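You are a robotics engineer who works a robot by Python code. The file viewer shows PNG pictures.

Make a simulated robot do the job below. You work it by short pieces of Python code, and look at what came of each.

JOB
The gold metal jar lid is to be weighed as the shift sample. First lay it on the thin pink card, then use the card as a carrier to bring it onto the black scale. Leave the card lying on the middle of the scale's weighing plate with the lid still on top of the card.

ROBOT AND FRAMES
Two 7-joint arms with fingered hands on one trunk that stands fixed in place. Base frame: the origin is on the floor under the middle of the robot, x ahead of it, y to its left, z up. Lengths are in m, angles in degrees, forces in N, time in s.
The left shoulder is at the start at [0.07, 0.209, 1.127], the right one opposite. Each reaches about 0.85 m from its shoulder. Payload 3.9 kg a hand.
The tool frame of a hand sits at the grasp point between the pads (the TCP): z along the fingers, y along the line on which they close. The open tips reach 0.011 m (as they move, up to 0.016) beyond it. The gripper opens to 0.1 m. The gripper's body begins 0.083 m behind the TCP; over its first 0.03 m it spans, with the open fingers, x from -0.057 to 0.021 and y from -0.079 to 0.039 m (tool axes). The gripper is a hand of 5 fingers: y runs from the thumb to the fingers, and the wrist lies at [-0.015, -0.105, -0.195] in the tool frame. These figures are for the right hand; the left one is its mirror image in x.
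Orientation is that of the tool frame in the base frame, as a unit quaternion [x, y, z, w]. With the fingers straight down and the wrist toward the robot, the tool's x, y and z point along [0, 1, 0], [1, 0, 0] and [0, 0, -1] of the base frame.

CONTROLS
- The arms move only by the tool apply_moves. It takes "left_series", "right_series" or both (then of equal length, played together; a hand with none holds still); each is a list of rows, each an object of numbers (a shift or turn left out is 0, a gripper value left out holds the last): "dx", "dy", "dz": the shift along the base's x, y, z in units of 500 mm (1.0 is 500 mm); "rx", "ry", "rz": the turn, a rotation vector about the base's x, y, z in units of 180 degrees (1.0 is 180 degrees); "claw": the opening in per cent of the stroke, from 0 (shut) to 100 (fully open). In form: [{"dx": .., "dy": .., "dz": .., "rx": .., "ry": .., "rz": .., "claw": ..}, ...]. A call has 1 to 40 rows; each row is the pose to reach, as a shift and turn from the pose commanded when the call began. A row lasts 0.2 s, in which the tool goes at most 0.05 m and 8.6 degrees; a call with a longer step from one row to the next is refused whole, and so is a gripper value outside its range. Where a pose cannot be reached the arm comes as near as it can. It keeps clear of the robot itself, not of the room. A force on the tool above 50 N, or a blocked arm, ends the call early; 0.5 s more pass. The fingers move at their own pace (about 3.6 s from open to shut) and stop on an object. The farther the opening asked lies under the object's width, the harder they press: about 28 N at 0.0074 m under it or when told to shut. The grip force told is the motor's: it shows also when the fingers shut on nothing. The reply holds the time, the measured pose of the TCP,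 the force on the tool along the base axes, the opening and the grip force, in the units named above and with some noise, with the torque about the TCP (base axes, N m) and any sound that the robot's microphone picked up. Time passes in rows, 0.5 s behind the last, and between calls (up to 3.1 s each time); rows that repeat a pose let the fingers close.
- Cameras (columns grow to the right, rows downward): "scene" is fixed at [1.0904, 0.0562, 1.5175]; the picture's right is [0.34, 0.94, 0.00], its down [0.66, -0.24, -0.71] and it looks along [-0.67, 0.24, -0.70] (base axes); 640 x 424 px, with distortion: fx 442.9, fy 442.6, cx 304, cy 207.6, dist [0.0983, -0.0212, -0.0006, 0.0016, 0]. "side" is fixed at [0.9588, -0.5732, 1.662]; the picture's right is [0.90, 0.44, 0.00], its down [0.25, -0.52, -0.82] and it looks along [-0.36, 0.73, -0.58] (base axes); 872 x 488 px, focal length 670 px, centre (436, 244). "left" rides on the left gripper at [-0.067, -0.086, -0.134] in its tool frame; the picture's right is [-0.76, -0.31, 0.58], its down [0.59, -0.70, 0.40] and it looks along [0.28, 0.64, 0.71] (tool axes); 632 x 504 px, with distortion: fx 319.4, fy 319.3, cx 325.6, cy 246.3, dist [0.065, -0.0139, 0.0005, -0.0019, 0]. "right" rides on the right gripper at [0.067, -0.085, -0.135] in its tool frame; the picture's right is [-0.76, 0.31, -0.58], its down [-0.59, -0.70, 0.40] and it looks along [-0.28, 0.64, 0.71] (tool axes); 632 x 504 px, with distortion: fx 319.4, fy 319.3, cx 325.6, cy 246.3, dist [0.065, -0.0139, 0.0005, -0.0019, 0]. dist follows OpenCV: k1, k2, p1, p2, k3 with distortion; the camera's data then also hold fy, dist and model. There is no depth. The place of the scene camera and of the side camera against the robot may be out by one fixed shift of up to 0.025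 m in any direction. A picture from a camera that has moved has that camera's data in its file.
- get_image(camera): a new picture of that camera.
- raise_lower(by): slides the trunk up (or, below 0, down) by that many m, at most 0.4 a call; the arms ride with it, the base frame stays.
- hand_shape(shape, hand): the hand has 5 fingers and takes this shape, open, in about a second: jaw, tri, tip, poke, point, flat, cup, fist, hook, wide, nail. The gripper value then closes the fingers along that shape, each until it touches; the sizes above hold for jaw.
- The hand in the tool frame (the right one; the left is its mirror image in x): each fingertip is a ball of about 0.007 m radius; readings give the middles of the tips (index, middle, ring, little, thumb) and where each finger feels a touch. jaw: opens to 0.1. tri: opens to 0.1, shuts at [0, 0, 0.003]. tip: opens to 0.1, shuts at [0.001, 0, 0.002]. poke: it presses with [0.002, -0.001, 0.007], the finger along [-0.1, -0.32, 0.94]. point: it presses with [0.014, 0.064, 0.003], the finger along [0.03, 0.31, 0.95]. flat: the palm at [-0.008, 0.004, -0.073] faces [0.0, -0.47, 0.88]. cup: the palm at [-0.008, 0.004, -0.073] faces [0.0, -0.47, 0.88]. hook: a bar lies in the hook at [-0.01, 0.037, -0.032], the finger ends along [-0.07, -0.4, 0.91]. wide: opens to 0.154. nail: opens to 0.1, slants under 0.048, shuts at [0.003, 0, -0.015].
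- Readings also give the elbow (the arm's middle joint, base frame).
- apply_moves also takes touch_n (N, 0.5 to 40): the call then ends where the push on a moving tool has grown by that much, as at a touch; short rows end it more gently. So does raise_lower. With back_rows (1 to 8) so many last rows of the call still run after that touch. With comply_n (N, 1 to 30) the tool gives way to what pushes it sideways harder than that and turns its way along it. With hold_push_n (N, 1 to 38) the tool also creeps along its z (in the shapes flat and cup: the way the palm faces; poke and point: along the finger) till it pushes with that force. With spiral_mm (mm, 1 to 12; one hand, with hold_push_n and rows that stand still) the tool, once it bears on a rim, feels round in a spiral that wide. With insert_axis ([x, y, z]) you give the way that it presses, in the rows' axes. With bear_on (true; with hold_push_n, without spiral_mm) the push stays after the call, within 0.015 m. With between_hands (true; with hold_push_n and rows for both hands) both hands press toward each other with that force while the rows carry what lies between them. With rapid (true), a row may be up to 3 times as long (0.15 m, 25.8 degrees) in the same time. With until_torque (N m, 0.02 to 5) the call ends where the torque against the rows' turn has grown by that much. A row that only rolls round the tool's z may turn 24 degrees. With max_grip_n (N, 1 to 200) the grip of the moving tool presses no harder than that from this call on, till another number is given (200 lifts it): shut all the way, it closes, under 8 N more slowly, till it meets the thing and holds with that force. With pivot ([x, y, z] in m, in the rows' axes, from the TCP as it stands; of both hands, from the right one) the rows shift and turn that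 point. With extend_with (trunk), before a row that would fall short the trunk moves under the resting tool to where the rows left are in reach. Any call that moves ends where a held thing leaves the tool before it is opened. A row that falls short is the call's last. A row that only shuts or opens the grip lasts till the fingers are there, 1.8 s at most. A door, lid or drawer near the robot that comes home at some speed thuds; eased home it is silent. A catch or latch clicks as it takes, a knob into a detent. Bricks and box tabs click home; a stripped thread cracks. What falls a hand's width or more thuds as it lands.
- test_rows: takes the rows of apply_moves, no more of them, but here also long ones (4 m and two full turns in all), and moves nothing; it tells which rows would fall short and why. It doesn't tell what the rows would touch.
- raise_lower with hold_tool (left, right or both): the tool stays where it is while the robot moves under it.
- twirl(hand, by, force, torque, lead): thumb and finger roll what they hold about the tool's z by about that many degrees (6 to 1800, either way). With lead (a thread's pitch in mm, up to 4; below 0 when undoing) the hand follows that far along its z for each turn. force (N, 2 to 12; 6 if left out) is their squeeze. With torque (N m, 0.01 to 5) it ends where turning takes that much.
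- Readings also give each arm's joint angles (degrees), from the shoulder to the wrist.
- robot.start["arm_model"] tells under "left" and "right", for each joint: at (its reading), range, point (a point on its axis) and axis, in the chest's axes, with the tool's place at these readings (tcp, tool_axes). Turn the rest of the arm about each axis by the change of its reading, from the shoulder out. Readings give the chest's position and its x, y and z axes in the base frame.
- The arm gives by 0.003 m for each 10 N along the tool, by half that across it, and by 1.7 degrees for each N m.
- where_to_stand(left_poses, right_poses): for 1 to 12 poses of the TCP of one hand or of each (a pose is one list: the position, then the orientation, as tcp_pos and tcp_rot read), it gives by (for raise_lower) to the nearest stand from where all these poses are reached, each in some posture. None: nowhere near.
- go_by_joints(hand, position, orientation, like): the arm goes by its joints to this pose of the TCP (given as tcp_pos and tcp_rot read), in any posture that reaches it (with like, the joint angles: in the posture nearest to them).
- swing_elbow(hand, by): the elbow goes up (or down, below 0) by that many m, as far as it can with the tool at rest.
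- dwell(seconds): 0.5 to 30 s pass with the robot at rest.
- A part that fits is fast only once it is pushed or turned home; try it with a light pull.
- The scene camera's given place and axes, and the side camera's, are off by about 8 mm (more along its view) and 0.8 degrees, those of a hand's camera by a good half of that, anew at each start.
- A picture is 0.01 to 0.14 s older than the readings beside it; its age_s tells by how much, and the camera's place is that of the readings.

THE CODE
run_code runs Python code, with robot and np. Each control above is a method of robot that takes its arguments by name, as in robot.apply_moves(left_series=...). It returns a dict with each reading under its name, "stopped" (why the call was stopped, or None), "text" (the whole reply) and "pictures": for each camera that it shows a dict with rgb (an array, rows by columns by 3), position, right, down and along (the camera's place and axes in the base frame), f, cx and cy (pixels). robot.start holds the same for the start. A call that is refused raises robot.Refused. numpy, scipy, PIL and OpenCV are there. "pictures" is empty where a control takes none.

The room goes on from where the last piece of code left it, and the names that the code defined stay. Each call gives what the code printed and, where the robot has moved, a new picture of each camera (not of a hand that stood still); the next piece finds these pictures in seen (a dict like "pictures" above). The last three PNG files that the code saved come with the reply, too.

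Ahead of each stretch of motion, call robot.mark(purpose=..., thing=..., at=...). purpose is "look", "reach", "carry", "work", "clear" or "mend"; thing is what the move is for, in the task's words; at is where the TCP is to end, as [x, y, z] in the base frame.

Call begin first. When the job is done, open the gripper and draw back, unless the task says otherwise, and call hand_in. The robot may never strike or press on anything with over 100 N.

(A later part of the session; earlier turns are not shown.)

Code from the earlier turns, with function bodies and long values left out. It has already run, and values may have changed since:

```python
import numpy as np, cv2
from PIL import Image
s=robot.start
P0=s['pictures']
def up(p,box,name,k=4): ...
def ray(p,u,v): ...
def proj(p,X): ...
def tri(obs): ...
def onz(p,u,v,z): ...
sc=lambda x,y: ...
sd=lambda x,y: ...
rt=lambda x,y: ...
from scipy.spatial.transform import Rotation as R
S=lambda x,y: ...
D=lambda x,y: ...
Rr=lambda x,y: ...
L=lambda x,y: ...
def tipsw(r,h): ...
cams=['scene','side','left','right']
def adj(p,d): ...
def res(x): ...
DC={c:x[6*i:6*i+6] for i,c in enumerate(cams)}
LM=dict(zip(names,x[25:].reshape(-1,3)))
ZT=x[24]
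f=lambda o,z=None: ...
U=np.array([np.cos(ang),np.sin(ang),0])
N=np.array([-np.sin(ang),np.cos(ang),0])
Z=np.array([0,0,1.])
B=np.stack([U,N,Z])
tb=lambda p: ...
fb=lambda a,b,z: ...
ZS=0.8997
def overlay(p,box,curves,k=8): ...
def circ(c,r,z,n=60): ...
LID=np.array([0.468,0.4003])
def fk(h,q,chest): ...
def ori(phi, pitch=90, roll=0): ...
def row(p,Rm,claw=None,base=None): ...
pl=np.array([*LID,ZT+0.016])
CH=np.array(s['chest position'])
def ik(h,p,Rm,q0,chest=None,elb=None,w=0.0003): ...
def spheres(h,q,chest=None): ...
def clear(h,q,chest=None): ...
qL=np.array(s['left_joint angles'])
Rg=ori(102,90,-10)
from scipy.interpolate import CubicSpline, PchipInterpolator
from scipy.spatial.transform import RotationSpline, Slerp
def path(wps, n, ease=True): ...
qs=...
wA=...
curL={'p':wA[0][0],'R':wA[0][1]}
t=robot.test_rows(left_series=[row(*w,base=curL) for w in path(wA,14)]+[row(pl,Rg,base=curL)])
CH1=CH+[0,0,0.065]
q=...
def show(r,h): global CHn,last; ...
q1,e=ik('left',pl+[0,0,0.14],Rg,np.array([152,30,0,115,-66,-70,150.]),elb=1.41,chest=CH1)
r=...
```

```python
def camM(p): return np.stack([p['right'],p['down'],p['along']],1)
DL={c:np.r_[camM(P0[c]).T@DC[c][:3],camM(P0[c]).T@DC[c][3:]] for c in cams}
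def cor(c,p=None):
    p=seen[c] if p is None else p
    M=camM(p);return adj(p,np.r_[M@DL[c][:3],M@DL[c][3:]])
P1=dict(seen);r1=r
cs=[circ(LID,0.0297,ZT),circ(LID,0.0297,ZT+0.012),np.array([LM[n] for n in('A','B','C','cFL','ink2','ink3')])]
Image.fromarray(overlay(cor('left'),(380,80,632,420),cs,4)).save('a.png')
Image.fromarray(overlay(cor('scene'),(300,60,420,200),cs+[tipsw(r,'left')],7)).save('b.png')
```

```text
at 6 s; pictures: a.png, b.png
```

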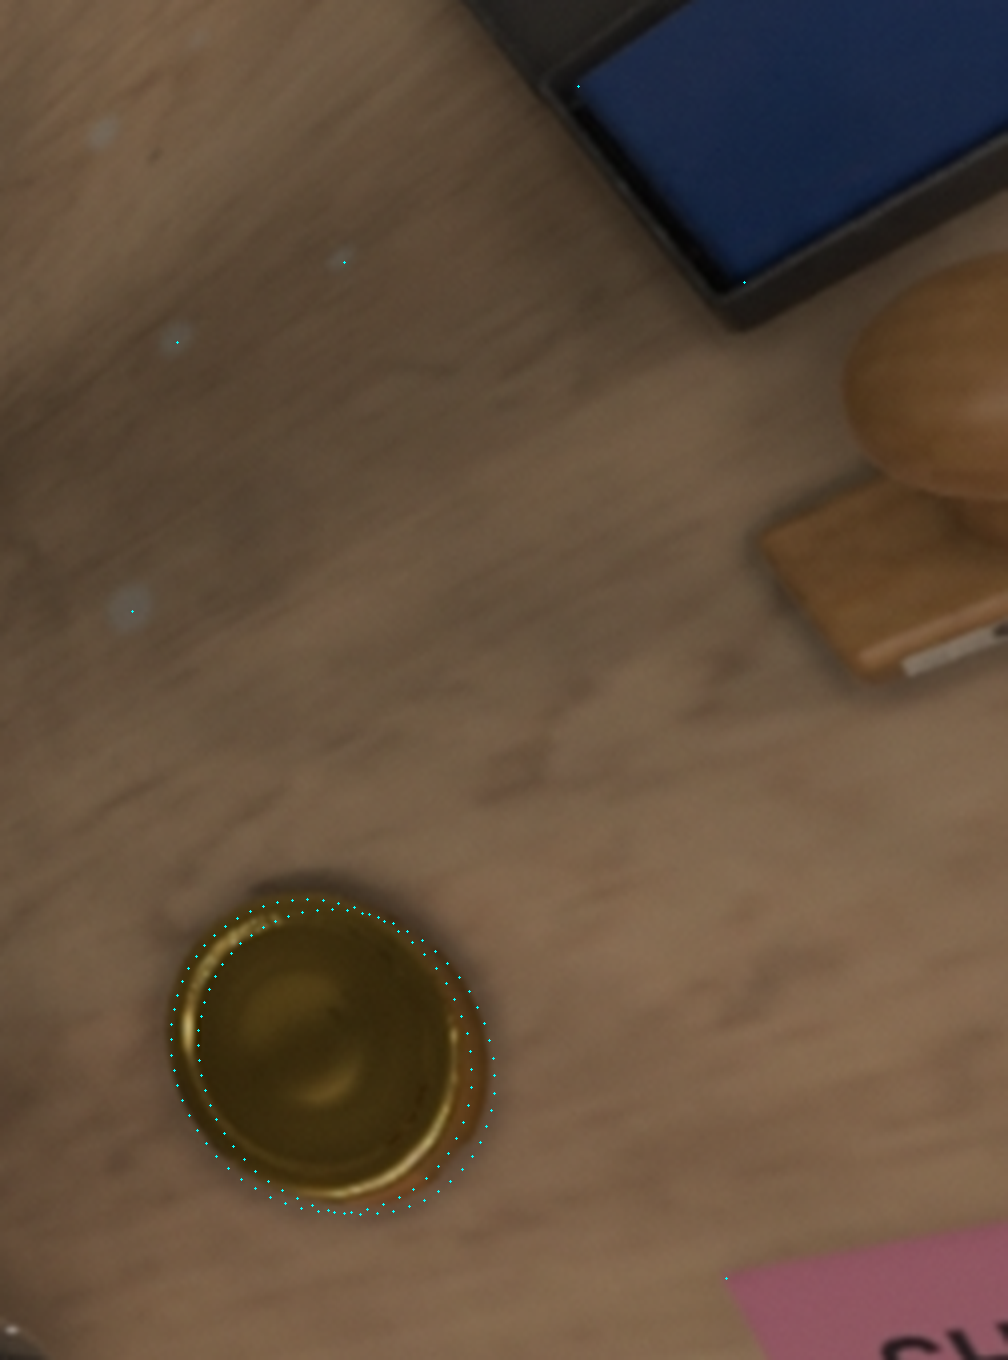

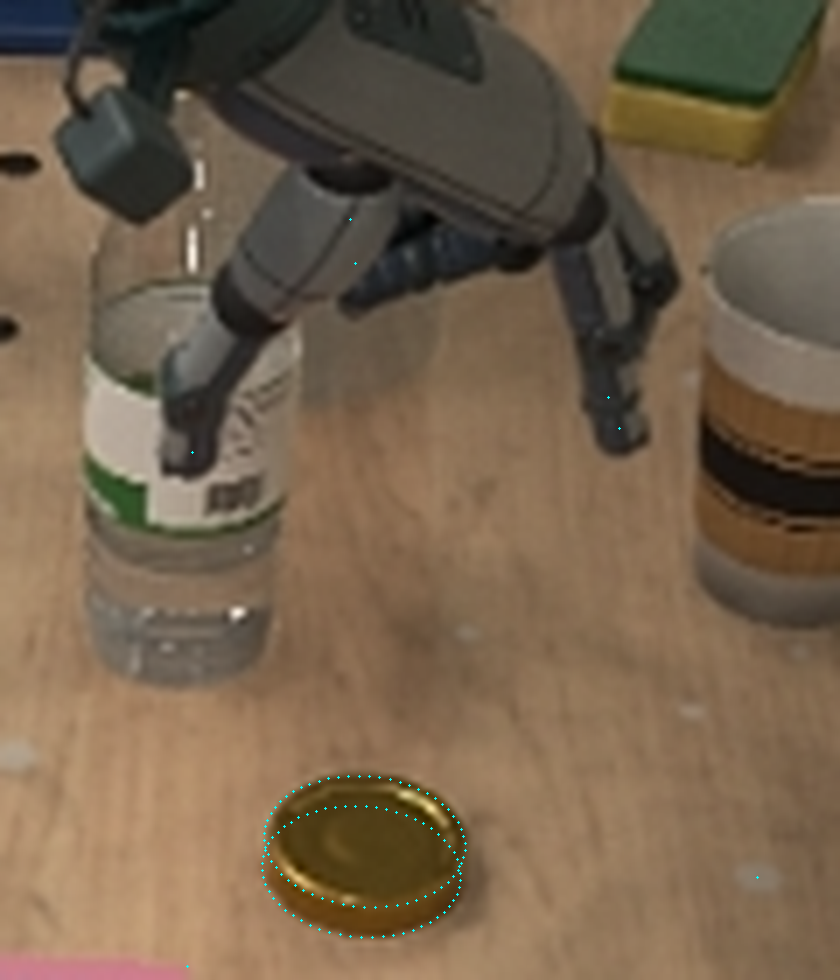

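```python
CMD={'left':{'p':pl+[0,0,0.14],'R':Rg},'right':{'p':np.array(r['right_tcp_pos']),'R':R.from_quat(r['right_tcp_rot'])}}
def sync(h,r,rot=False):
    CMD[h]['p']=np.array(r[h+'_tcp_pos'])
    if rot:CMD[h]['R']=R.from_quat(r[h+'_tcp_rot'])
def go(h,seq,**kw):
    r=robot.apply_moves(**{h+'_series':[row(*w,base=CMD[h]) for w in seq]},**kw)
    if r['stopped'] or 'hold_push_n' in kw:
        sync(h,r,rot=(seq[-1][1]*CMD[h]['R'].inv()).magnitude()>1e-3)
    else: CMD[h]={'p':np.array(seq[-1][0]),'R':seq[-1][1]}
    show(r,h);print('  err',tb(np.array(r[h+'_tcp_pos'])-seq[-1][0]),np.degrees(tb((R.from_quat(r[h+'_tcp_rot'])*seq[-1][1].inv()).as_rotvec())).round(2))
    print('  ',[l for l in r['text'].split('\n') if any(k in l for k in('touch','sound','short','stop','mean'))])
    return r
def here(h,c=None):return (CMD[h]['p'],CMD[h]['R'],c)
LID=np.array([0.4676,0.4008])
pg=np.array([*LID,ZT+0.0085])-Rg.apply([0.0005,-0.001,0.007]);print(pg)
r=go('left',path([here('left',100),(pg+0.06*Z,Rg,78),(pg+0.012*Z,Rg,72)],8))
```

```text
[0.4695 0.4014 0.8967]
stopped: None t 7.6 tcp(bench) [0.2648 0.5581 0.91  ] F(bench) [-0.8 -0.4 -1.1] w 0.0736 gf 0.0
  q [139.5, 26.7, 1.3, 108.6, -65.3, -66.8, 141.9] elbow [0.2591, 0.3389, 1.3733] chest [0.     0.0006 1.1939] (np.float64(0.054), 'palm', 'bottle')
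  tips tool [[-0.0089, 0.0421, 0.0043], [0.0093, 0.0427, 0.004], [0.0244, -0.0168, -0.0403], [0.0336, -0.0149, -0.0485], [-0.0004, -0.0442, 0.003]]
  tips bench [[0.2641, 0.6009, 0.9041], [0.2464, 0.5978, 0.9075], [0.2514, 0.5383, 0.9539], [0.2435, 0.5386, 0.9636], [0.2738, 0.5148, 0.9072]]
  err [-0.0004  0.0002  0.0013] [-0.19 -0.26 -0.15]
   []
at 8 s; pictures: scene, left, side
```

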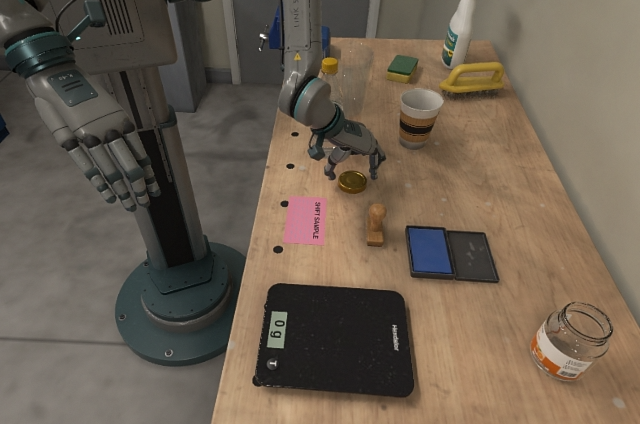

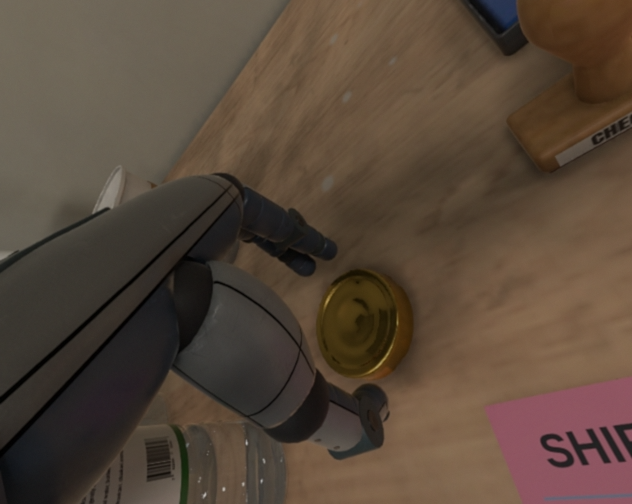

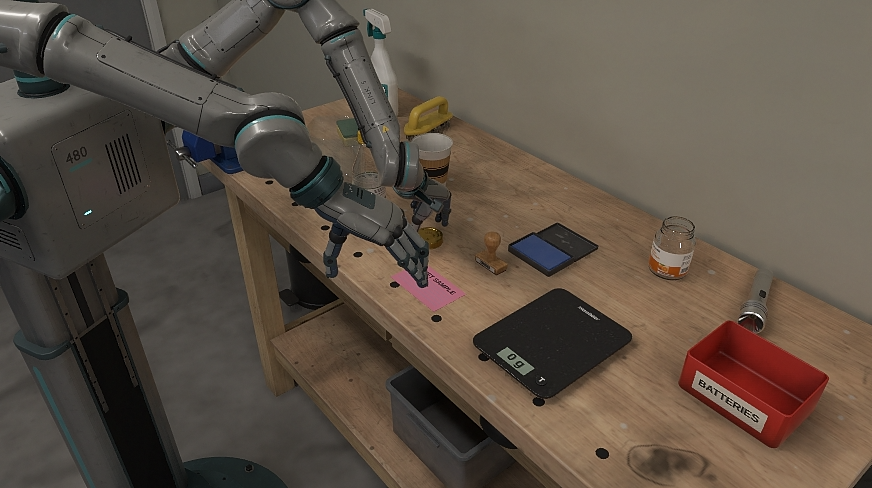

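```python
Rg2=ori(103,89.2,-2)
pg=np.array([*LID,ZT+0.007])-Rg2.apply([0.0,-0.001,0.0037]);print(pg)
q,e=ik('left',pg,Rg2,np.array(r['left_joint angles']),chest=CHn);print(clear('left',q,CHn))
seq=path([here('left',72),(pg+0.005*Z,Rg2,68)],4,ease=False)+[(pg+dz*Z,Rg2,68) for dz in np.arange(0.0035,-0.0041,-0.00125)]
r=go('left',seq,touch_n=2.5)
```

```text
[0.4679 0.4017 0.8922]
(np.float64(0.038), 'palm', 'bottle')
stopped: stopped in row 10 (left hand): the force on the tool changed by as much as was asked; the commanded pose now lies on the row's line, as far along as the tool got t 10.1 tcp(bench) [0.2638 0.5579 0.8915] F(bench) [ 0.3  1.1 -0.6] w 0.0698 gf 0.0
  q [139.6, 26.1, -1.8, 113.3, -76.9, -58.2, 153.4] elbow [0.2598, 0.336, 1.372] chest [-0.0001  0.0004  1.1938] (np.float64(0.039), 'palm', 'bottle')
  tips tool [[-0.009, 0.0413, 0.0044], [0.0088, 0.0411, 0.0042], [0.0244, -0.0168, -0.0403], [0.0333, -0.0166, -0.0479], [-0.0001, -0.0422, 0.0029]]
  tips bench [[0.2633, 0.6001, 0.8871], [0.246, 0.596, 0.888], [0.2453, 0.5361, 0.9325], [0.2369, 0.5343, 0.9405], [0.2732, 0.5167, 0.8882]]
  err [0.0001 0.0004 0.0033] [-0.34  0.05 -0.22]
   ["stopped in row 10 (left hand): the force on the tool changed by as much as was asked; the commanded pose now lies on the row's line, as far along as the tool got"]
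at 10 s; pictures: scene, left, side
```

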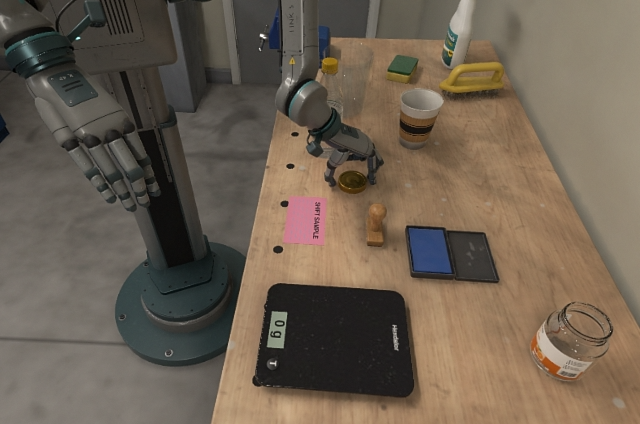

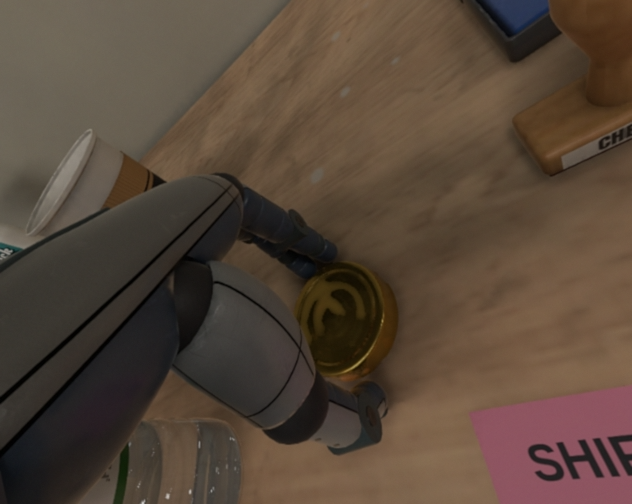

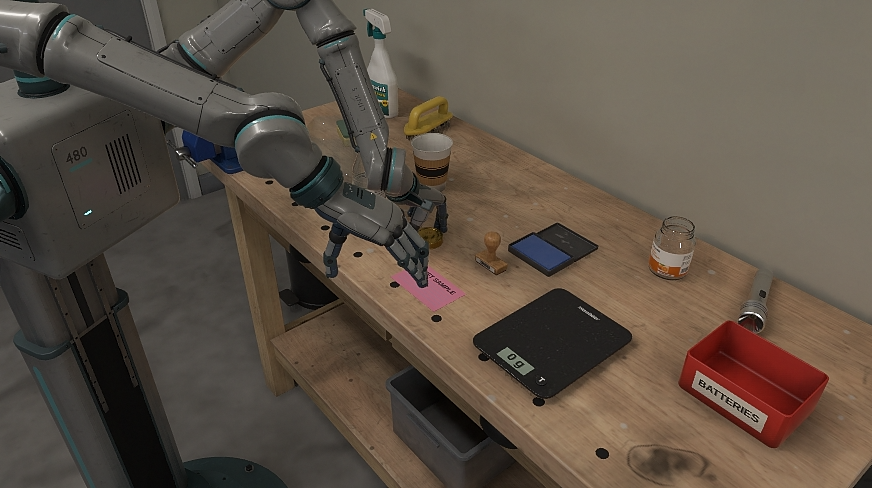

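```python
CMD['left']['R']=Rg2
p=CMD['left']['p']+0.0005*Z
r=go('left',[(p,Rg2,62),(p,Rg2,48),(p,Rg2,48)],max_grip_n=8)
print(r['text'])
```

```text
stopped: None t 11.5 tcp(bench) [0.2633 0.5572 0.8934] F(bench) [ 0.4 -0.4  0.6] w 0.0557 gf 8.1
  q [139.6, 25.9, -1.8, 113.5, -76.9, -58.3, 153.7] elbow [0.2598, 0.336, 1.372] chest [0.     0.0005 1.1938] (np.float64(0.038), 'palm', 'bottle')
  tips tool [[-0.0094, 0.0352, 0.0033], [0.0094, 0.0349, 0.0026], [0.0234, -0.0198, -0.0522], [0.0315, -0.0179, -0.0605], [0.0004, -0.0348, 0.0027]]
  tips bench [[0.2645, 0.5936, 0.8901], [0.2463, 0.5891, 0.8914], [0.2468, 0.5327, 0.9463], [0.2388, 0.5327, 0.9549], [0.2705, 0.5231, 0.8904]]
  err [-0.0006 -0.0007  0.0014] [-0.34  0.05 -0.22]
   ['left_mean force: [-0.11, -0.26, 0.09]', 'left_touch: [[-0.0076, 0.0305, 0.0028], [0.007, 0.03, 0.0026], -, -, [0.0002, -0.0291, 0.0018]]', 'right_mean force: [-0.25, -0.01, -0.18]']
clock: 11.5
left_tcp_pos: [0.4674, 0.4016, 0.8934]
left_tcp_rot: [0.098, 0.995, 0.006, -0.018]
left_wrist_force: [0.2, -0.5, 0.6]
left_mean force: [-0.11, -0.26, 0.09]
left_torque: [-0.01, 0.04, -0.01]
left_grip_width: 0.0557
left_gripper_force: 8.1
left_shape: tri
left_fingertips: [[-0.0094, 0.0352, 0.0033], [0.0094, 0.0349, 0.0026], [0.0234, -0.0198, -0.0522], [0.0315, -0.0179, -0.0605], [0.0004, -0.0348, 0.0027]]
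left_touch: [[-0.0076, 0.0305, 0.0028], [0.007, 0.03, 0.0026], -, -, [0.0002, -0.0291, 0.0018]]
left_joint angles: [139.6, 25.9, -1.8, 113.5, -76.9, -58.3, 153.7]
left_elbow: [0.2598, 0.336, 1.372]
right_tcp_pos: [0.5986, -0.0005, 1.1292]
right_tcp_rot: [0.521, 0.854, 0.0, 0.0]
right_wrist_force: [0.3, 1.1, 0.0]
right_mean force: [-0.25, -0.01, -0.18]
right_torque: [-0.01, -0.02, 0.0]
right_grip_width: 0.0998
right_gripper_force: 0.0
right_shape: jaw
right_fingertips: [[0.0062, 0.0544, 0.0003], [-0.0104, 0.0569, 0.004], [-0.0275, 0.0563, 0.0001], [-0.0427, 0.0522, -0.0205], [-0.0008, -0.0573, 0.0026]]
right_joint angles: [154.5, -3.1, 20.8, 90.3, 6.8, -32.5, 0.3]
right_elbow: [0.2209, -0.1797, 1.44]
left joints allow a turn about the tool's z of: [220.0, -90.0]
trunk travel left (down, up): [-0.835, 0.005]
chest position: [0.0, 0.0005, 1.1938]
chest axes: [[1.0, 0.0, 0.0], [0.0, 1.0, 0.0], [0.0, 0.0, 1.0]]
at 11 s; pictures: scene, left, side
```

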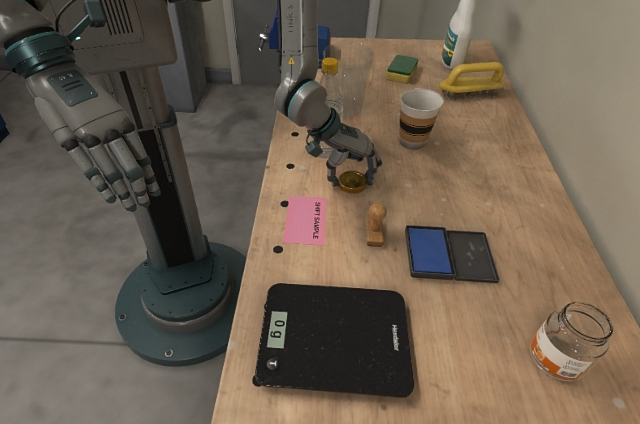

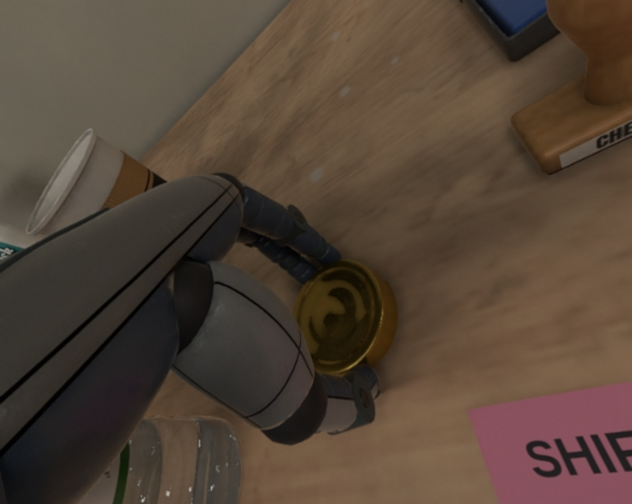

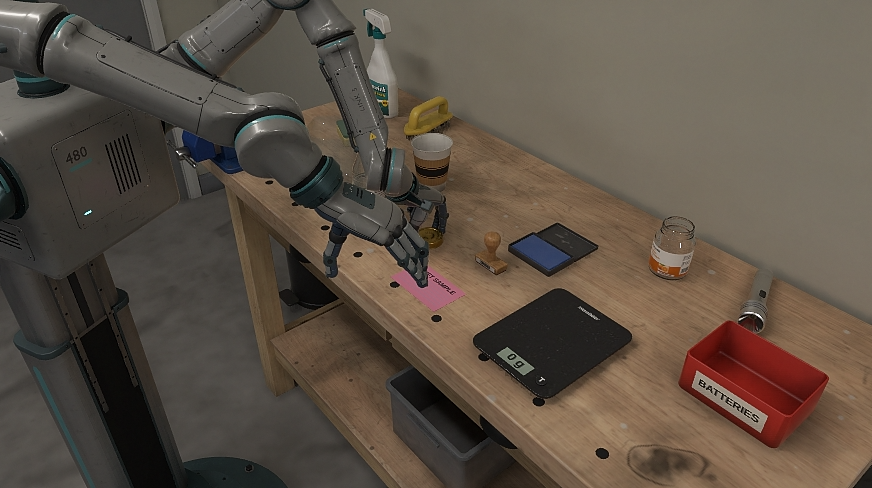

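```python
rG=r;zG=CMD['left']['p'][2]
for phi in (5,15,25):
    pc=fb(0.3733-0.003,0.467+0.0015,zG)
    wB=[here('left'),(fb(0.268,0.549,zG+0.025),ori(102,89.2,-2),None),(fb(0.325,0.480,zG+0.04),ori(72,89.2,-2),None),(pc+0.022*Z,ori(phi+12,89.2,-2),None),(pc+0.008*Z,ori(phi,89.2,-2),None)]
    q=np.array(r['left_joint angles']);print(phi)
    for i,(p,r_,c) in enumerate(path(wB,20)):
        q,e=ik('left',p,r_,q,chest=CHn)
        if i%3==1:print('  ',tb(p).round(3),q.round(0),fk('left',q,CHn)[2][3].round(3),round(e,4),clear('left',q,CHn))
    for elb in(1.25,1.3,1.35,1.39):
        q2,e=ik('left',pc,r_,q,chest=CHn,elb=elb);print('     elb',elb,q2.round(0),clear('left',q2,CHn))
```

```text
5
   [0.267 0.552 0.913] [143.  25.  -2. 115. -75. -60. 152.] [0.249 0.333 1.384] 0.0 (np.float64(0.04), 'palm', 'bottle')
   [0.288 0.52  0.927] [147.  25.   1. 120. -81. -58. 149.] [0.239 0.328 1.396] 0.0 (np.float64(0.052), 'palm', 'bottle')
   [0.326 0.48  0.932] [147.  25.   6. 123. -93. -54. 142.] [0.237 0.329 1.398] 0.0 (np.float64(0.046), 'fing', 'stamp')
   [0.351 0.472 0.929] [ 147.   32.    5.  123. -111.  -44.  128.] [0.229 0.358 1.385] 0.0 (np.float64(0.03), 'fing', 'stamp')
   [0.367 0.469 0.92 ] [ 146.   37.    3.  121. -126.  -29.  111.] [0.223 0.38  1.371] 0.0 (np.float64(0.035), 'fing', 'stamp')
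   [0.37  0.468 0.911] [ 145.   39.    1.  117. -137.  -15.   98.] [0.221 0.392 1.36 ] 0.0 (np.float64(0.041), 'fore', 'bottle')
   [0.37  0.468 0.9  ] [ 143.   41.    1.  115. -143.   -8.   92.] [0.224 0.398 1.35 ] 0.0 (np.float64(0.029), 'fore', 'bottle')
     elb 1.25 [ 131.   68.   25.  114. -107.  -31.   46.] (np.float64(-0.011), 'fore', 'bottle')
     elb 1.3 [ 139.   56.   11.  114. -114.  -20.   57.] (np.float64(0.008), 'fore', 'bottle')
     elb 1.35 [ 142.   40.    1.  114. -155.   -8.  105.] (np.float64(0.026), 'fore', 'bottle')
     elb 1.39 [ 142.   39.    0.  114. -163.   -8.  113.] (np.float64(0.028), 'fore', 'bottle')
15
   [0.266 0.552 0.911] [143.  25.  -2. 115. -75. -60. 152.] [0.25  0.333 1.383] 0.0 (np.float64(0.039), 'palm', 'bottle')
   [0.284 0.525 0.926] [146.  25.   1. 120. -80. -58. 150.] [0.24  0.329 1.395] 0.0 (np.float64(0.049), 'palm', 'bottle')
   [0.321 0.482 0.932] [147.  24.   6. 123. -90. -55. 144.] [0.239 0.326 1.399] 0.0 (np.float64(0.051), 'fing', 'stamp')
   [0.348 0.473 0.929] [ 147.   30.    6.  123. -106.  -47.  132.] [0.234 0.348 1.388] 0.0 (np.float64(0.031), 'fing', 'stamp')
   [0.367 0.469 0.92 ] [ 145.   35.    5.  121. -120.  -35.  118.] [0.23  0.371 1.373] 0.0 (np.float64(0.03), 'fing', 'stamp')
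   [0.37  0.468 0.91 ] [ 144.   39.    3.  119. -131.  -24.  106.] [0.225 0.388 1.36 ] 0.0 (np.float64(0.036), 'fing', 'stamp')
   [0.37  0.468 0.9  ] [ 143.   41.    3.  117. -138.  -18.  101.] [0.225 0.397 1.351] 0.0 (np.float64(0.036), 'fore', 'bottle')
     elb 1.25 [ 129.   68.   27.  117. -116.  -39.   68.] (np.float64(-0.006), 'fore', 'bottle')
     elb 1.3 [ 138.   55.   13.  117. -123.  -29.   80.] (np.float64(0.014), 'fore', 'bottle')
     elb 1.35 [ 141.   40.    3.  117. -144.  -18.  108.] (np.float64(0.034), 'fore', 'bottle')
     elb 1.39 [ 142.   32.   -1.  117. -163.  -15.  131.] (np.float64(0.037), 'fing', 'stamp')
25
   [0.266 0.553 0.91 ] [143.  26.  -2. 115. -75. -59. 152.] [0.251 0.334 1.382] 0.0 (np.float64(0.039), 'palm', 'bottle')
   [0.28  0.53  0.924] [146.  25.   0. 119. -79. -59. 150.] [0.24  0.331 1.394] 0.0 (np.float64(0.046), 'palm', 'bottle')
   [0.313 0.488 0.931] [147.  24.   5. 123. -88. -56. 146.] [0.238 0.325 1.399] 0.0 (np.float64(0.056), 'fing', 'stamp')
   [0.344 0.474 0.929] [ 146.   28.    7.  123. -101.  -50.  136.] [0.238 0.34  1.391] 0.0 (np.float64(0.033), 'fing', 'stamp')
   [0.367 0.469 0.919] [ 144.   32.    7.  121. -114.  -41.  124.] [0.239 0.359 1.375] 0.0 (np.float64(0.026), 'fing', 'stamp')
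   [0.37  0.468 0.908] [ 143.   37.    6.  120. -126.  -33.  115.] [0.233 0.379 1.362] 0.0 (np.float64(0.028), 'fing', 'stamp')
   [0.37  0.468 0.9  ] [ 142.   39.    5.  119. -132.  -28.  110.] [0.231 0.39  1.353] 0.0 (np.float64(0.031), 'fing', 'stamp')
     elb 1.25 [ 127.   66.   30.  118. -120.  -48.   85.] (np.float64(0.003), 'fore', 'bottle')
     elb 1.3 [ 136.   54.   15.  118. -124.  -39.   95.] (np.float64(0.023), 'fore', 'bottle')
     elb 1.35 [ 140.   39.    5.  118. -135.  -28.  114.] (np.float64(0.029), 'fing', 'stamp')
     elb 1.39 [ 141.   21.   -3.  118. -163.  -20.  151.] (np.float64(0.029), 'fing', 'stamp')
at 11 s; pictures: none, as the robot has not moved
```

```python
phi=32
pc=fb(0.3733-0.003,0.467+0.0015,zG);Rc=ori(phi,89.2,-2)
wB=[here('left'),(fb(0.268,0.549,zG+0.025),ori(102,89.2,-2),None),(fb(0.322,0.478,zG+0.04),ori(70,89.2,-2),None),(pc+0.024*Z-0.004*U,ori(phi+7,89.2,-2),None),(pc+0.008*Z,Rc,None)]
robot.mark(purpose='carry',thing='gold metal jar lid onto the pink card',at=pc.tolist())
r=go('left',path(wB,16))
```

```text
stopped: None t 15.2 tcp(bench) [0.3699 0.4685 0.8997] F(bench) [-0.3 -0.7  0.7] w 0.0553 gf 7.9
  q [141.3, 37.9, 6.4, 119.5, -127.7, -34.4, 117.5] elbow [0.236, 0.3809, 1.3537] chest [-0.0002  0.0007  1.1936] (np.float64(0.025), 'fing', 'stamp')
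  tips tool [[-0.0094, 0.0352, 0.0033], [0.0094, 0.0349, 0.0026], [0.0235, -0.0185, -0.0549], [0.0313, -0.0166, -0.0623], [0.0011, -0.0346, 0.0026]]
  tips bench [[0.4047, 0.4795, 0.8968], [0.3944, 0.4952, 0.8981], [0.3418, 0.4763, 0.955], [0.3392, 0.4836, 0.9627], [0.3401, 0.4511, 0.8964]]
  err [-0.0004  0.     -0.0003] [ 0.16 -0.36  0.2 ]
   ['left_touch: [[-0.0083, 0.0306, 0.0026], [0.007, 0.0307, 0.0035], -, -, [-0.001, -0.0295, 0.0025]]']
at 15 s; pictures: scene, left, side
```

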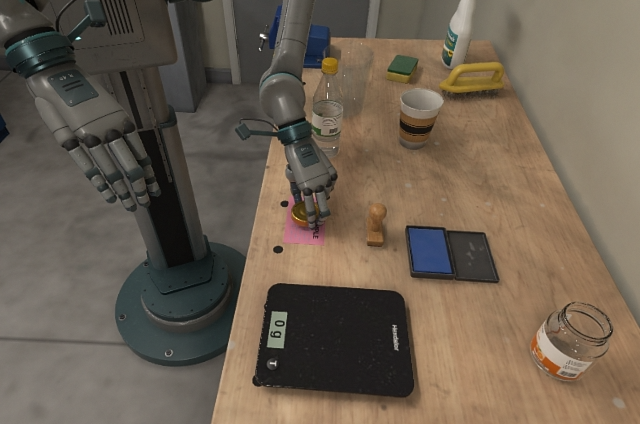

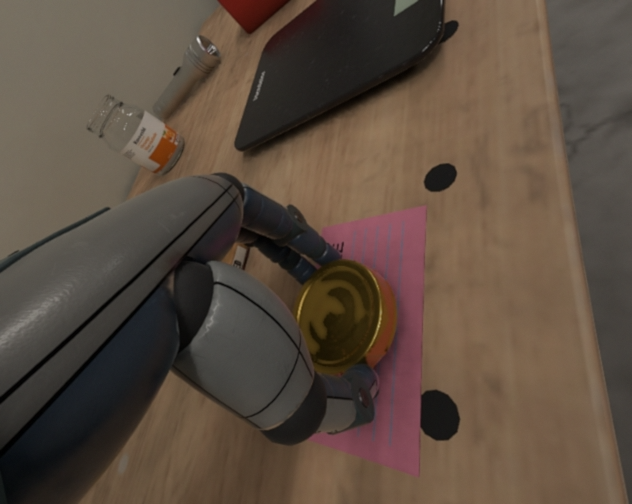

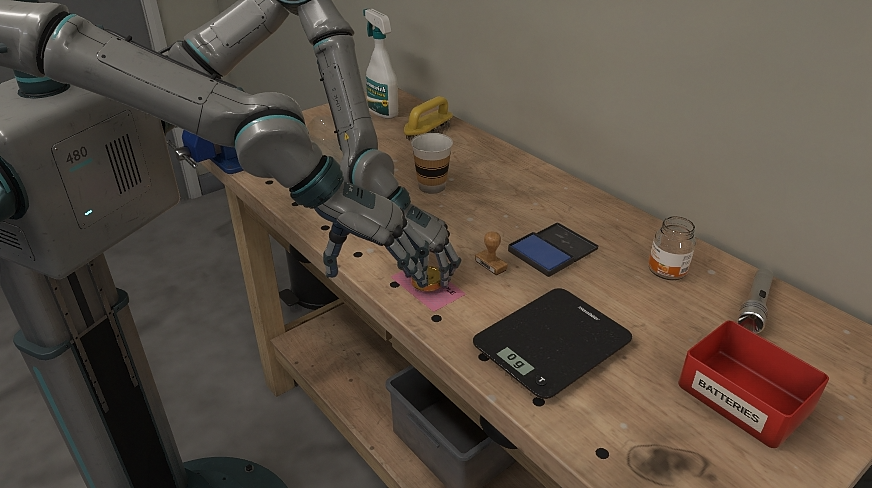

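```python
P2=dict(seen)
r=go('left',[(pc+dz*Z,Rc,None) for dz in (0.006,0.0045,0.0033,0.0022,0.0011,0.0,-0.001)],touch_n=2)
CMD['left']['R']=Rc
p=CMD['left']['p']
r=go('left',[(p,Rc,60),(p+0.001*Z,Rc,67),(p+0.002*Z,Rc,76),(p+0.002*Z,Rc,76)])
def rect(a0,a1,b0,b1,z,n=25):
    c=[fb(a0,b0,z),fb(a1,b0,z),fb(a1,b1,z),fb(a0,b1,z)]
    return np.vstack([np.linspace(c[i],c[(i+1)%4],n) for i in range(4)])
edge=np.linspace(fb(0.25,0.3672,ZT),fb(0.75,0.3672,ZT),100)
cs=[circ(pc,0.0293,ZT),circ(pc,0.0293,ZT+0.012),rect(0.31,0.4366,0.4293,0.505,ZT),edge,rect(0.539,0.707,0.4165,0.634,ZS)]
Image.fromarray(overlay(cor('left'),(200,0,632,504),cs,2)).save('a.png')
```

```text
stopped: stopped in row 7 (left hand): the force on the tool changed by as much as was asked; the commanded pose now lies on the row's line, as far along as the tool got t 17.2 tcp(bench) [0.3703 0.4679 0.8938] F(bench) [0.5 0.4 0.2] w 0.0555 gf 7.9
  q [139.8, 38.3, 7.2, 118.9, -128.5, -35.1, 118.2] elbow [0.2394, 0.3851, 1.3462] chest [-0.0001  0.0005  1.1936] (np.float64(0.024), 'fing', 'stamp')
  tips tool [[-0.0094, 0.0352, 0.0033], [0.0094, 0.0349, 0.0026], [0.0235, -0.0185, -0.0549], [0.0313, -0.0166, -0.0623], [-0.0003, -0.0349, 0.0033]]
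  tips bench [[0.4051, 0.4789, 0.8909], [0.3948, 0.4946, 0.8922], [0.3422, 0.4757, 0.9491], [0.3396, 0.4831, 0.9568], [0.3409, 0.4492, 0.8898]]
  err [ 0.     -0.0006  0.0028] [ 0.16 -0.36  0.2 ]
   ['left_touch: [[-0.0084, 0.0304, 0.0033], [0.0075, 0.0307, 0.0028], -, -, [0.0006, -0.0303, 0.003]]', "stopped in row 7 (left hand): the force on the tool changed by as much as was asked; the commanded pose now lies on the row's line, as far along as the tool got"]
stopped: None t 18.9 tcp(bench) [0.3703 0.4679 0.8954] F(bench) [ 0.1 -0.7 -0.1] w 0.0733 gf 0.2
  q [140.3, 37.8, 6.8, 118.9, -127.7, -34.3, 117.2] elbow [0.2383, 0.3832, 1.3513] chest [0.     0.0007 1.1936] (np.float64(0.024), 'fing', 'stamp')
  tips tool [[-0.0088, 0.0445, 0.0021], [0.0092, 0.0458, 0.0041], [0.0233, -0.0168, -0.0441], [0.0333, -0.0162, -0.0528], [0.0004, -0.0459, 0.0028]]
  tips bench [[0.4127, 0.4841, 0.8936], [0.4043, 0.5001, 0.8923], [0.344, 0.4771, 0.9401], [0.3393, 0.4856, 0.9491], [0.3311, 0.4441, 0.892]]
  err [ 0.      0.     -0.0004] [ 0.05  0.04 -0.02]
   []
at 19 s; pictures: scene, left, side, a.png
```

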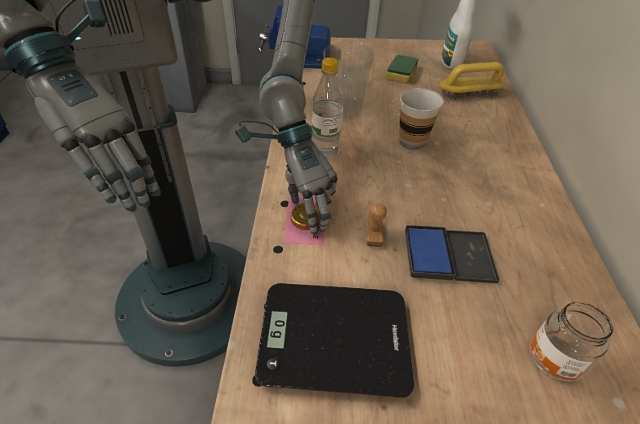

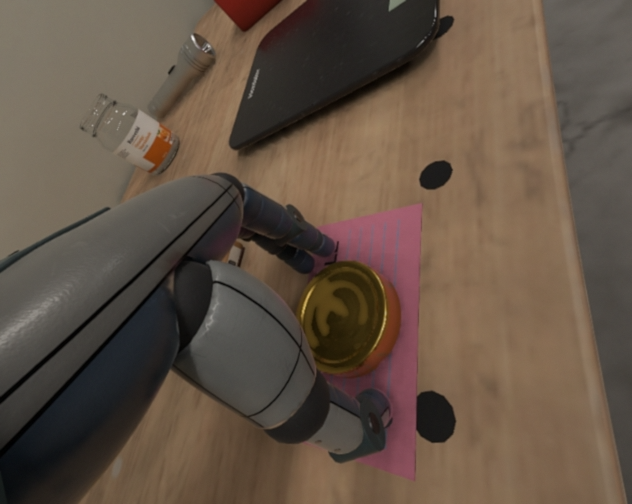

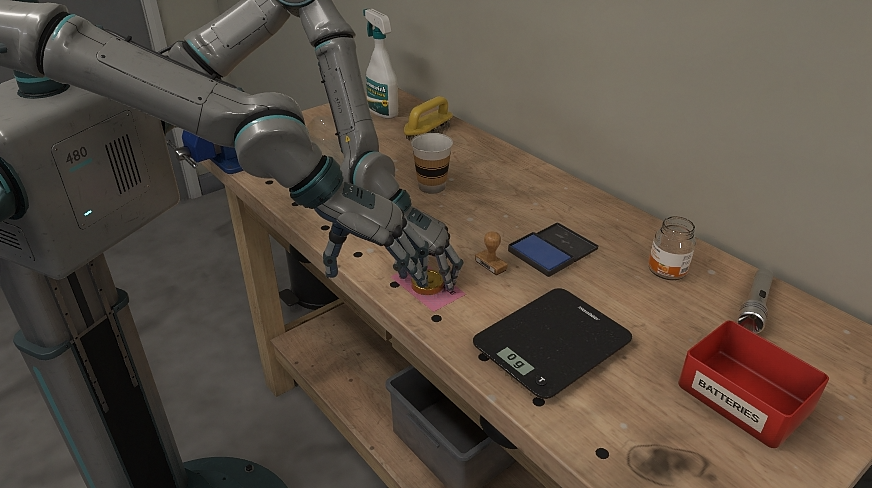

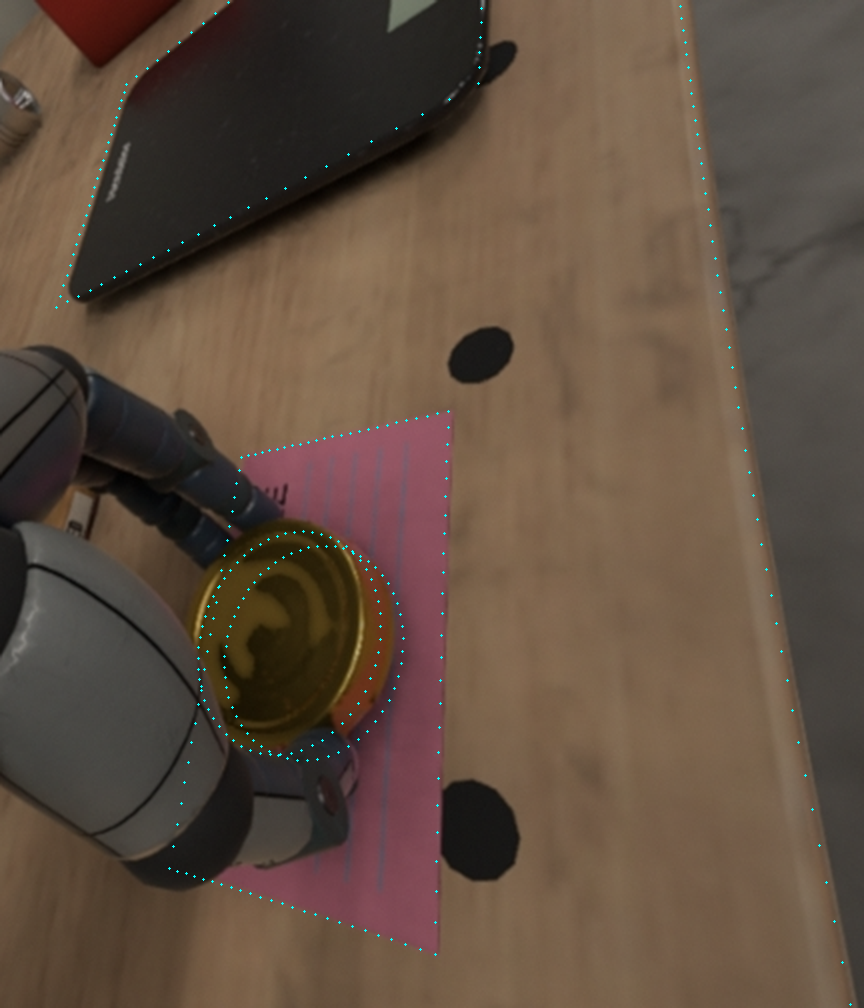

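```python
Image.fromarray(overlay(cor('left'),(250,180,480,500),cs,3)).save('a.png')
Rd=ori(27,93.5,-6)
ft=np.array(r['left_fingertips']);mid=ft[:2].mean(0)
pd=fb(0.4135,0.4865,0.888)-Rd.apply(mid)
print(tb(pd+Rd.apply(ft)))
q,e=ik('left',pd,Rd,np.array(r['left_joint angles']),chest=CHn);print(q,clear('left',q,CHn))
q,e=ik('left',pd-0.087*N,Rd,q,chest=CHn);print(q,clear('left',q,CHn))
robot.mark(purpose='work',thing='pink card, slid to overhang the bench edge',at=(pd-0.087*N).tolist())
seq=path([here('left'),(pd+0.004*Z,Rd,None)],3,ease=False)+[(pd+dz*Z,Rd,None) for dz in (0.0025,0.0012,0,-0.0012,-0.0024,-0.0036)]
r=go('left',seq,touch_n=2)
CMD['left']['R']=Rd
```

```text
[[0.417  0.4781 0.8881]
 [0.41   0.4949 0.8879]
 [0.3529 0.4759 0.941 ]
 [0.3499 0.4845 0.9507]
 [0.3325 0.4454 0.8939]]
[ 139.7754   28.1397    4.8966  115.7211 -119.6367  -26.3003  107.3833] (np.float64(0.031), 'fing', 'stamp')
[ 138.7971   22.7288   14.2462  124.0888 -117.0847  -38.206   121.3525] (np.float64(0.116), 'fing', 'stamp')
stopped: stopped in row 8 (left hand): the force on the tool changed by as much as was asked; the commanded pose now lies on the row's line, as far along as the tool got t 21.1 tcp(bench) [0.3744 0.4663 0.8948] F(bench) [-0.2  0.2  0.2] w 0.073 gf 0.0
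  q [140.0, 28.4, 4.8, 115.6, -119.5, -26.1, 106.8] elbow [0.2563, 0.3449, 1.3692] chest [-0.0001  0.0004  1.1936] (np.float64(0.03), 'fing', 'stamp')
  tips tool [[-0.0095, 0.0442, 0.0031], [0.0092, 0.0458, 0.0041], [0.0226, -0.0166, -0.0415], [0.0336, -0.016, -0.0489], [0.0004, -0.0459, 0.0028]]
  tips bench [[0.4177, 0.4779, 0.8882], [0.4108, 0.4953, 0.889], [0.3537, 0.4761, 0.9393], [0.3501, 0.4857, 0.9478], [0.3331, 0.4461, 0.8947]]
  err [0.0007 0.0006 0.0046] [ 0.07 -0.14 -0.19]
   ["stopped in row 8 (left hand): the force on the tool changed by as much as was asked; the commanded pose now lies on the row's line, as far along as the tool got"]
at 21 s; pictures: scene, left, side, a.png
```

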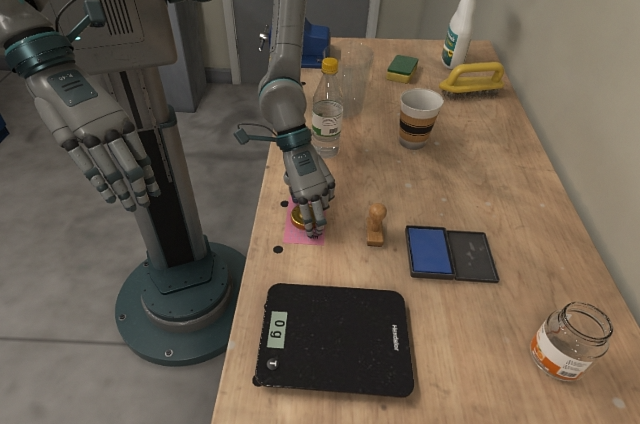

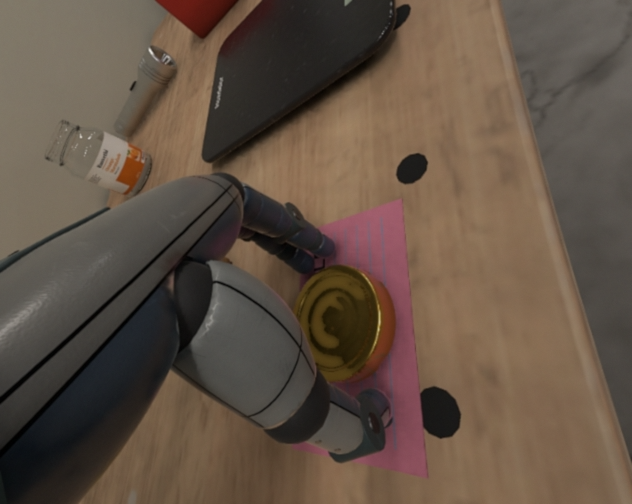

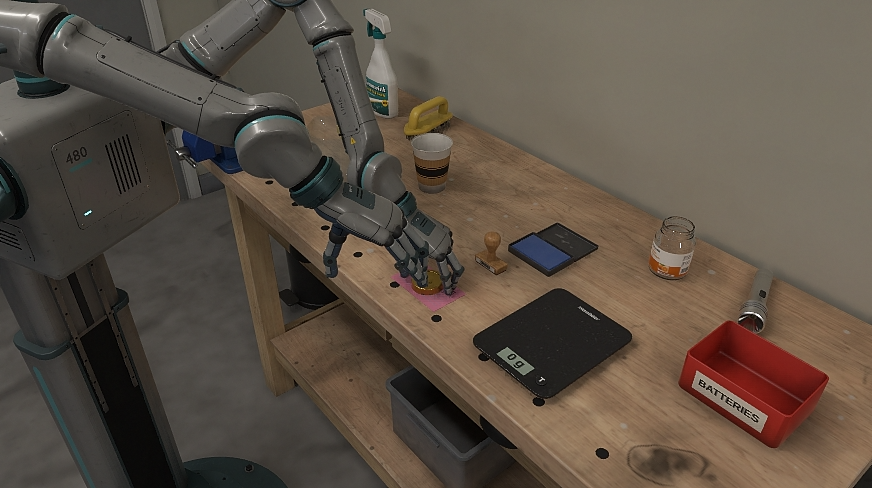

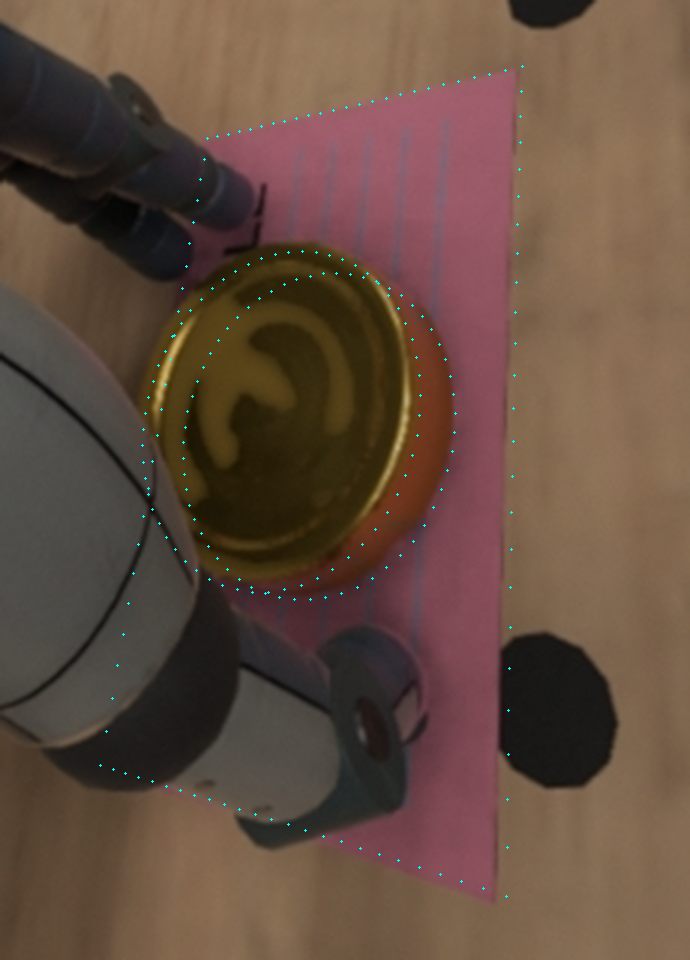

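```python
p=CMD['left']['p']
r=go('left',[(p,Rd,None)]*2+path([(p,Rd,None),(p-0.062*N,Rd,None)],10),hold_push_n=3,bear_on=True)
CMD['left']['R']=Rd
```

```text
stopped: None t 23.9 tcp(bench) [0.374  0.4055 0.8941] F(bench) [-0.1  1.   2.6] w 0.0725 gf 0.0
  q [139.0, 26.8, 12.0, 122.2, -118.8, -36.6, 116.6] elbow [0.2617, 0.3335, 1.3689] chest [-0.0004  0.0005  1.1936] (np.float64(0.09), 'fing', 'stamp')
  tips tool [[-0.0095, 0.0442, 0.0031], [0.0079, 0.0437, 0.0037], [0.0226, -0.0166, -0.0415], [0.0336, -0.016, -0.0489], [0.0004, -0.0459, 0.0028]]
  tips bench [[0.4173, 0.4172, 0.8878], [0.4091, 0.4325, 0.889], [0.353, 0.4152, 0.9386], [0.3494, 0.4247, 0.947], [0.3326, 0.3854, 0.8937]]
  err [-0.0005  0.0012 -0.0007] [ 0.32 -0.47 -0.21]
   ['left_touch: [-, [0.0037, 0.0476, 0.0111], -, -, -]']
at 24 s; pictures: scene, left, side
```

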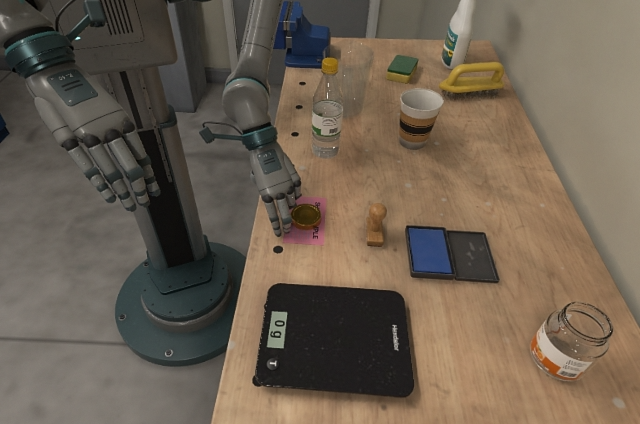

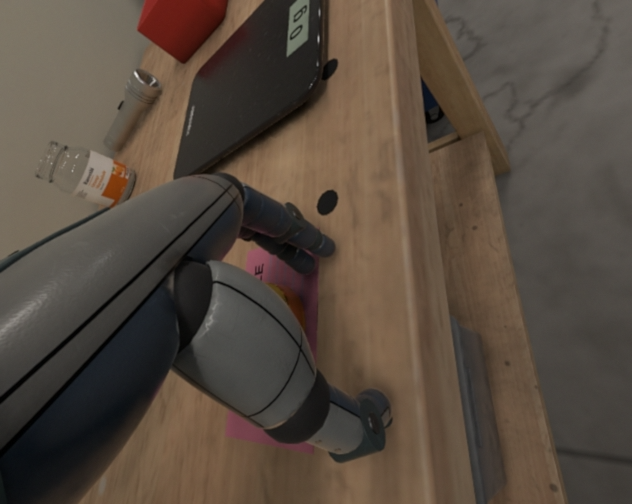

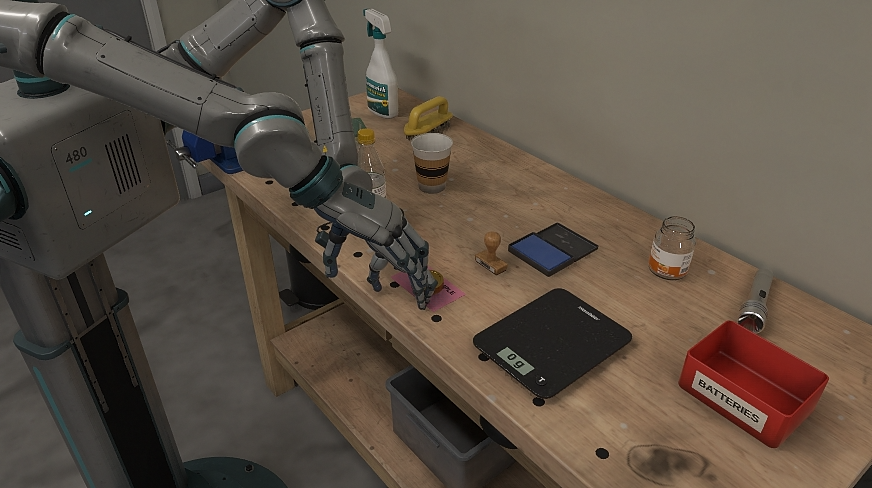

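```python
print(tb(np.array(r['left_tcp_pos'])+R.from_quat(r['left_tcp_rot']).apply([0.0037,0.0476,0.0111])))
Rf=ori(45,102,-5)
ph=fb(0.345,0.412,ZT+0.055)
robot.mark(purpose='mend',thing='pink card, to press it with the finger pads',at=(ph-0.045*Z).tolist())
r=go('left',path([here('left'),(CMD['left']['p']+0.018*Z-0.002*U,ori(29,95,-6),None),(ph,Rf,None)],6))
r=robot.hand_shape(shape='flat',hand='left');show(r,'left')
```

```text
[0.4137 0.431  0.881 ]
stopped: None t 25.4 tcp(bench) [0.3442 0.4118 0.9327] F(bench) [-0.4  0.5  0. ] w 0.073 gf 0.0
  q [149.0, 19.4, 7.7, 121.8, -77.8, -34.6, 99.3] elbow [0.2373, 0.3019, 1.4125] chest [0.0001 0.0005 1.1936] (np.float64(0.08), 'fing', 'stamp')
  tips tool [[-0.0095, 0.0442, 0.0031], [0.0085, 0.0453, 0.0041], [0.0226, -0.0166, -0.0415], [0.0336, -0.016, -0.0489], [0.0004, -0.0459, 0.0028]]
  tips bench [[0.3807, 0.4353, 0.9195], [0.3688, 0.4488, 0.9198], [0.3258, 0.4203, 0.9785], [0.3201, 0.4293, 0.9865], [0.3116, 0.3802, 0.9397]]
  err [-0.0008 -0.0002 -0.0037] [-0.28  0.06  0.  ]
   []
stopped: None t 26.3 tcp(bench) [0.3443 0.412  0.9327] F(bench) [-0.3  0.4  0.2] w 0.0 gf 0.1
  q [149.0, 19.5, 7.8, 121.8, -77.8, -34.7, 99.1] elbow [0.2373, 0.3019, 1.4125] chest [0.     0.0005 1.1936] (np.float64(0.081), 'fing', 'stamp')
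  tips tool [[-0.0107, 0.0893, -0.0243], [0.0114, 0.0958, -0.0161], [0.0321, 0.0882, -0.0209], [0.0561, 0.0674, -0.0329], [-0.0479, 0.0514, -0.0444]]
  tips bench [[0.4187, 0.4679, 0.9367], [0.4063, 0.4876, 0.9292], [0.3877, 0.4977, 0.9372], [0.3593, 0.5017, 0.9552], [0.4223, 0.4168, 0.9611]]
at 26 s; pictures: scene, left, side
```

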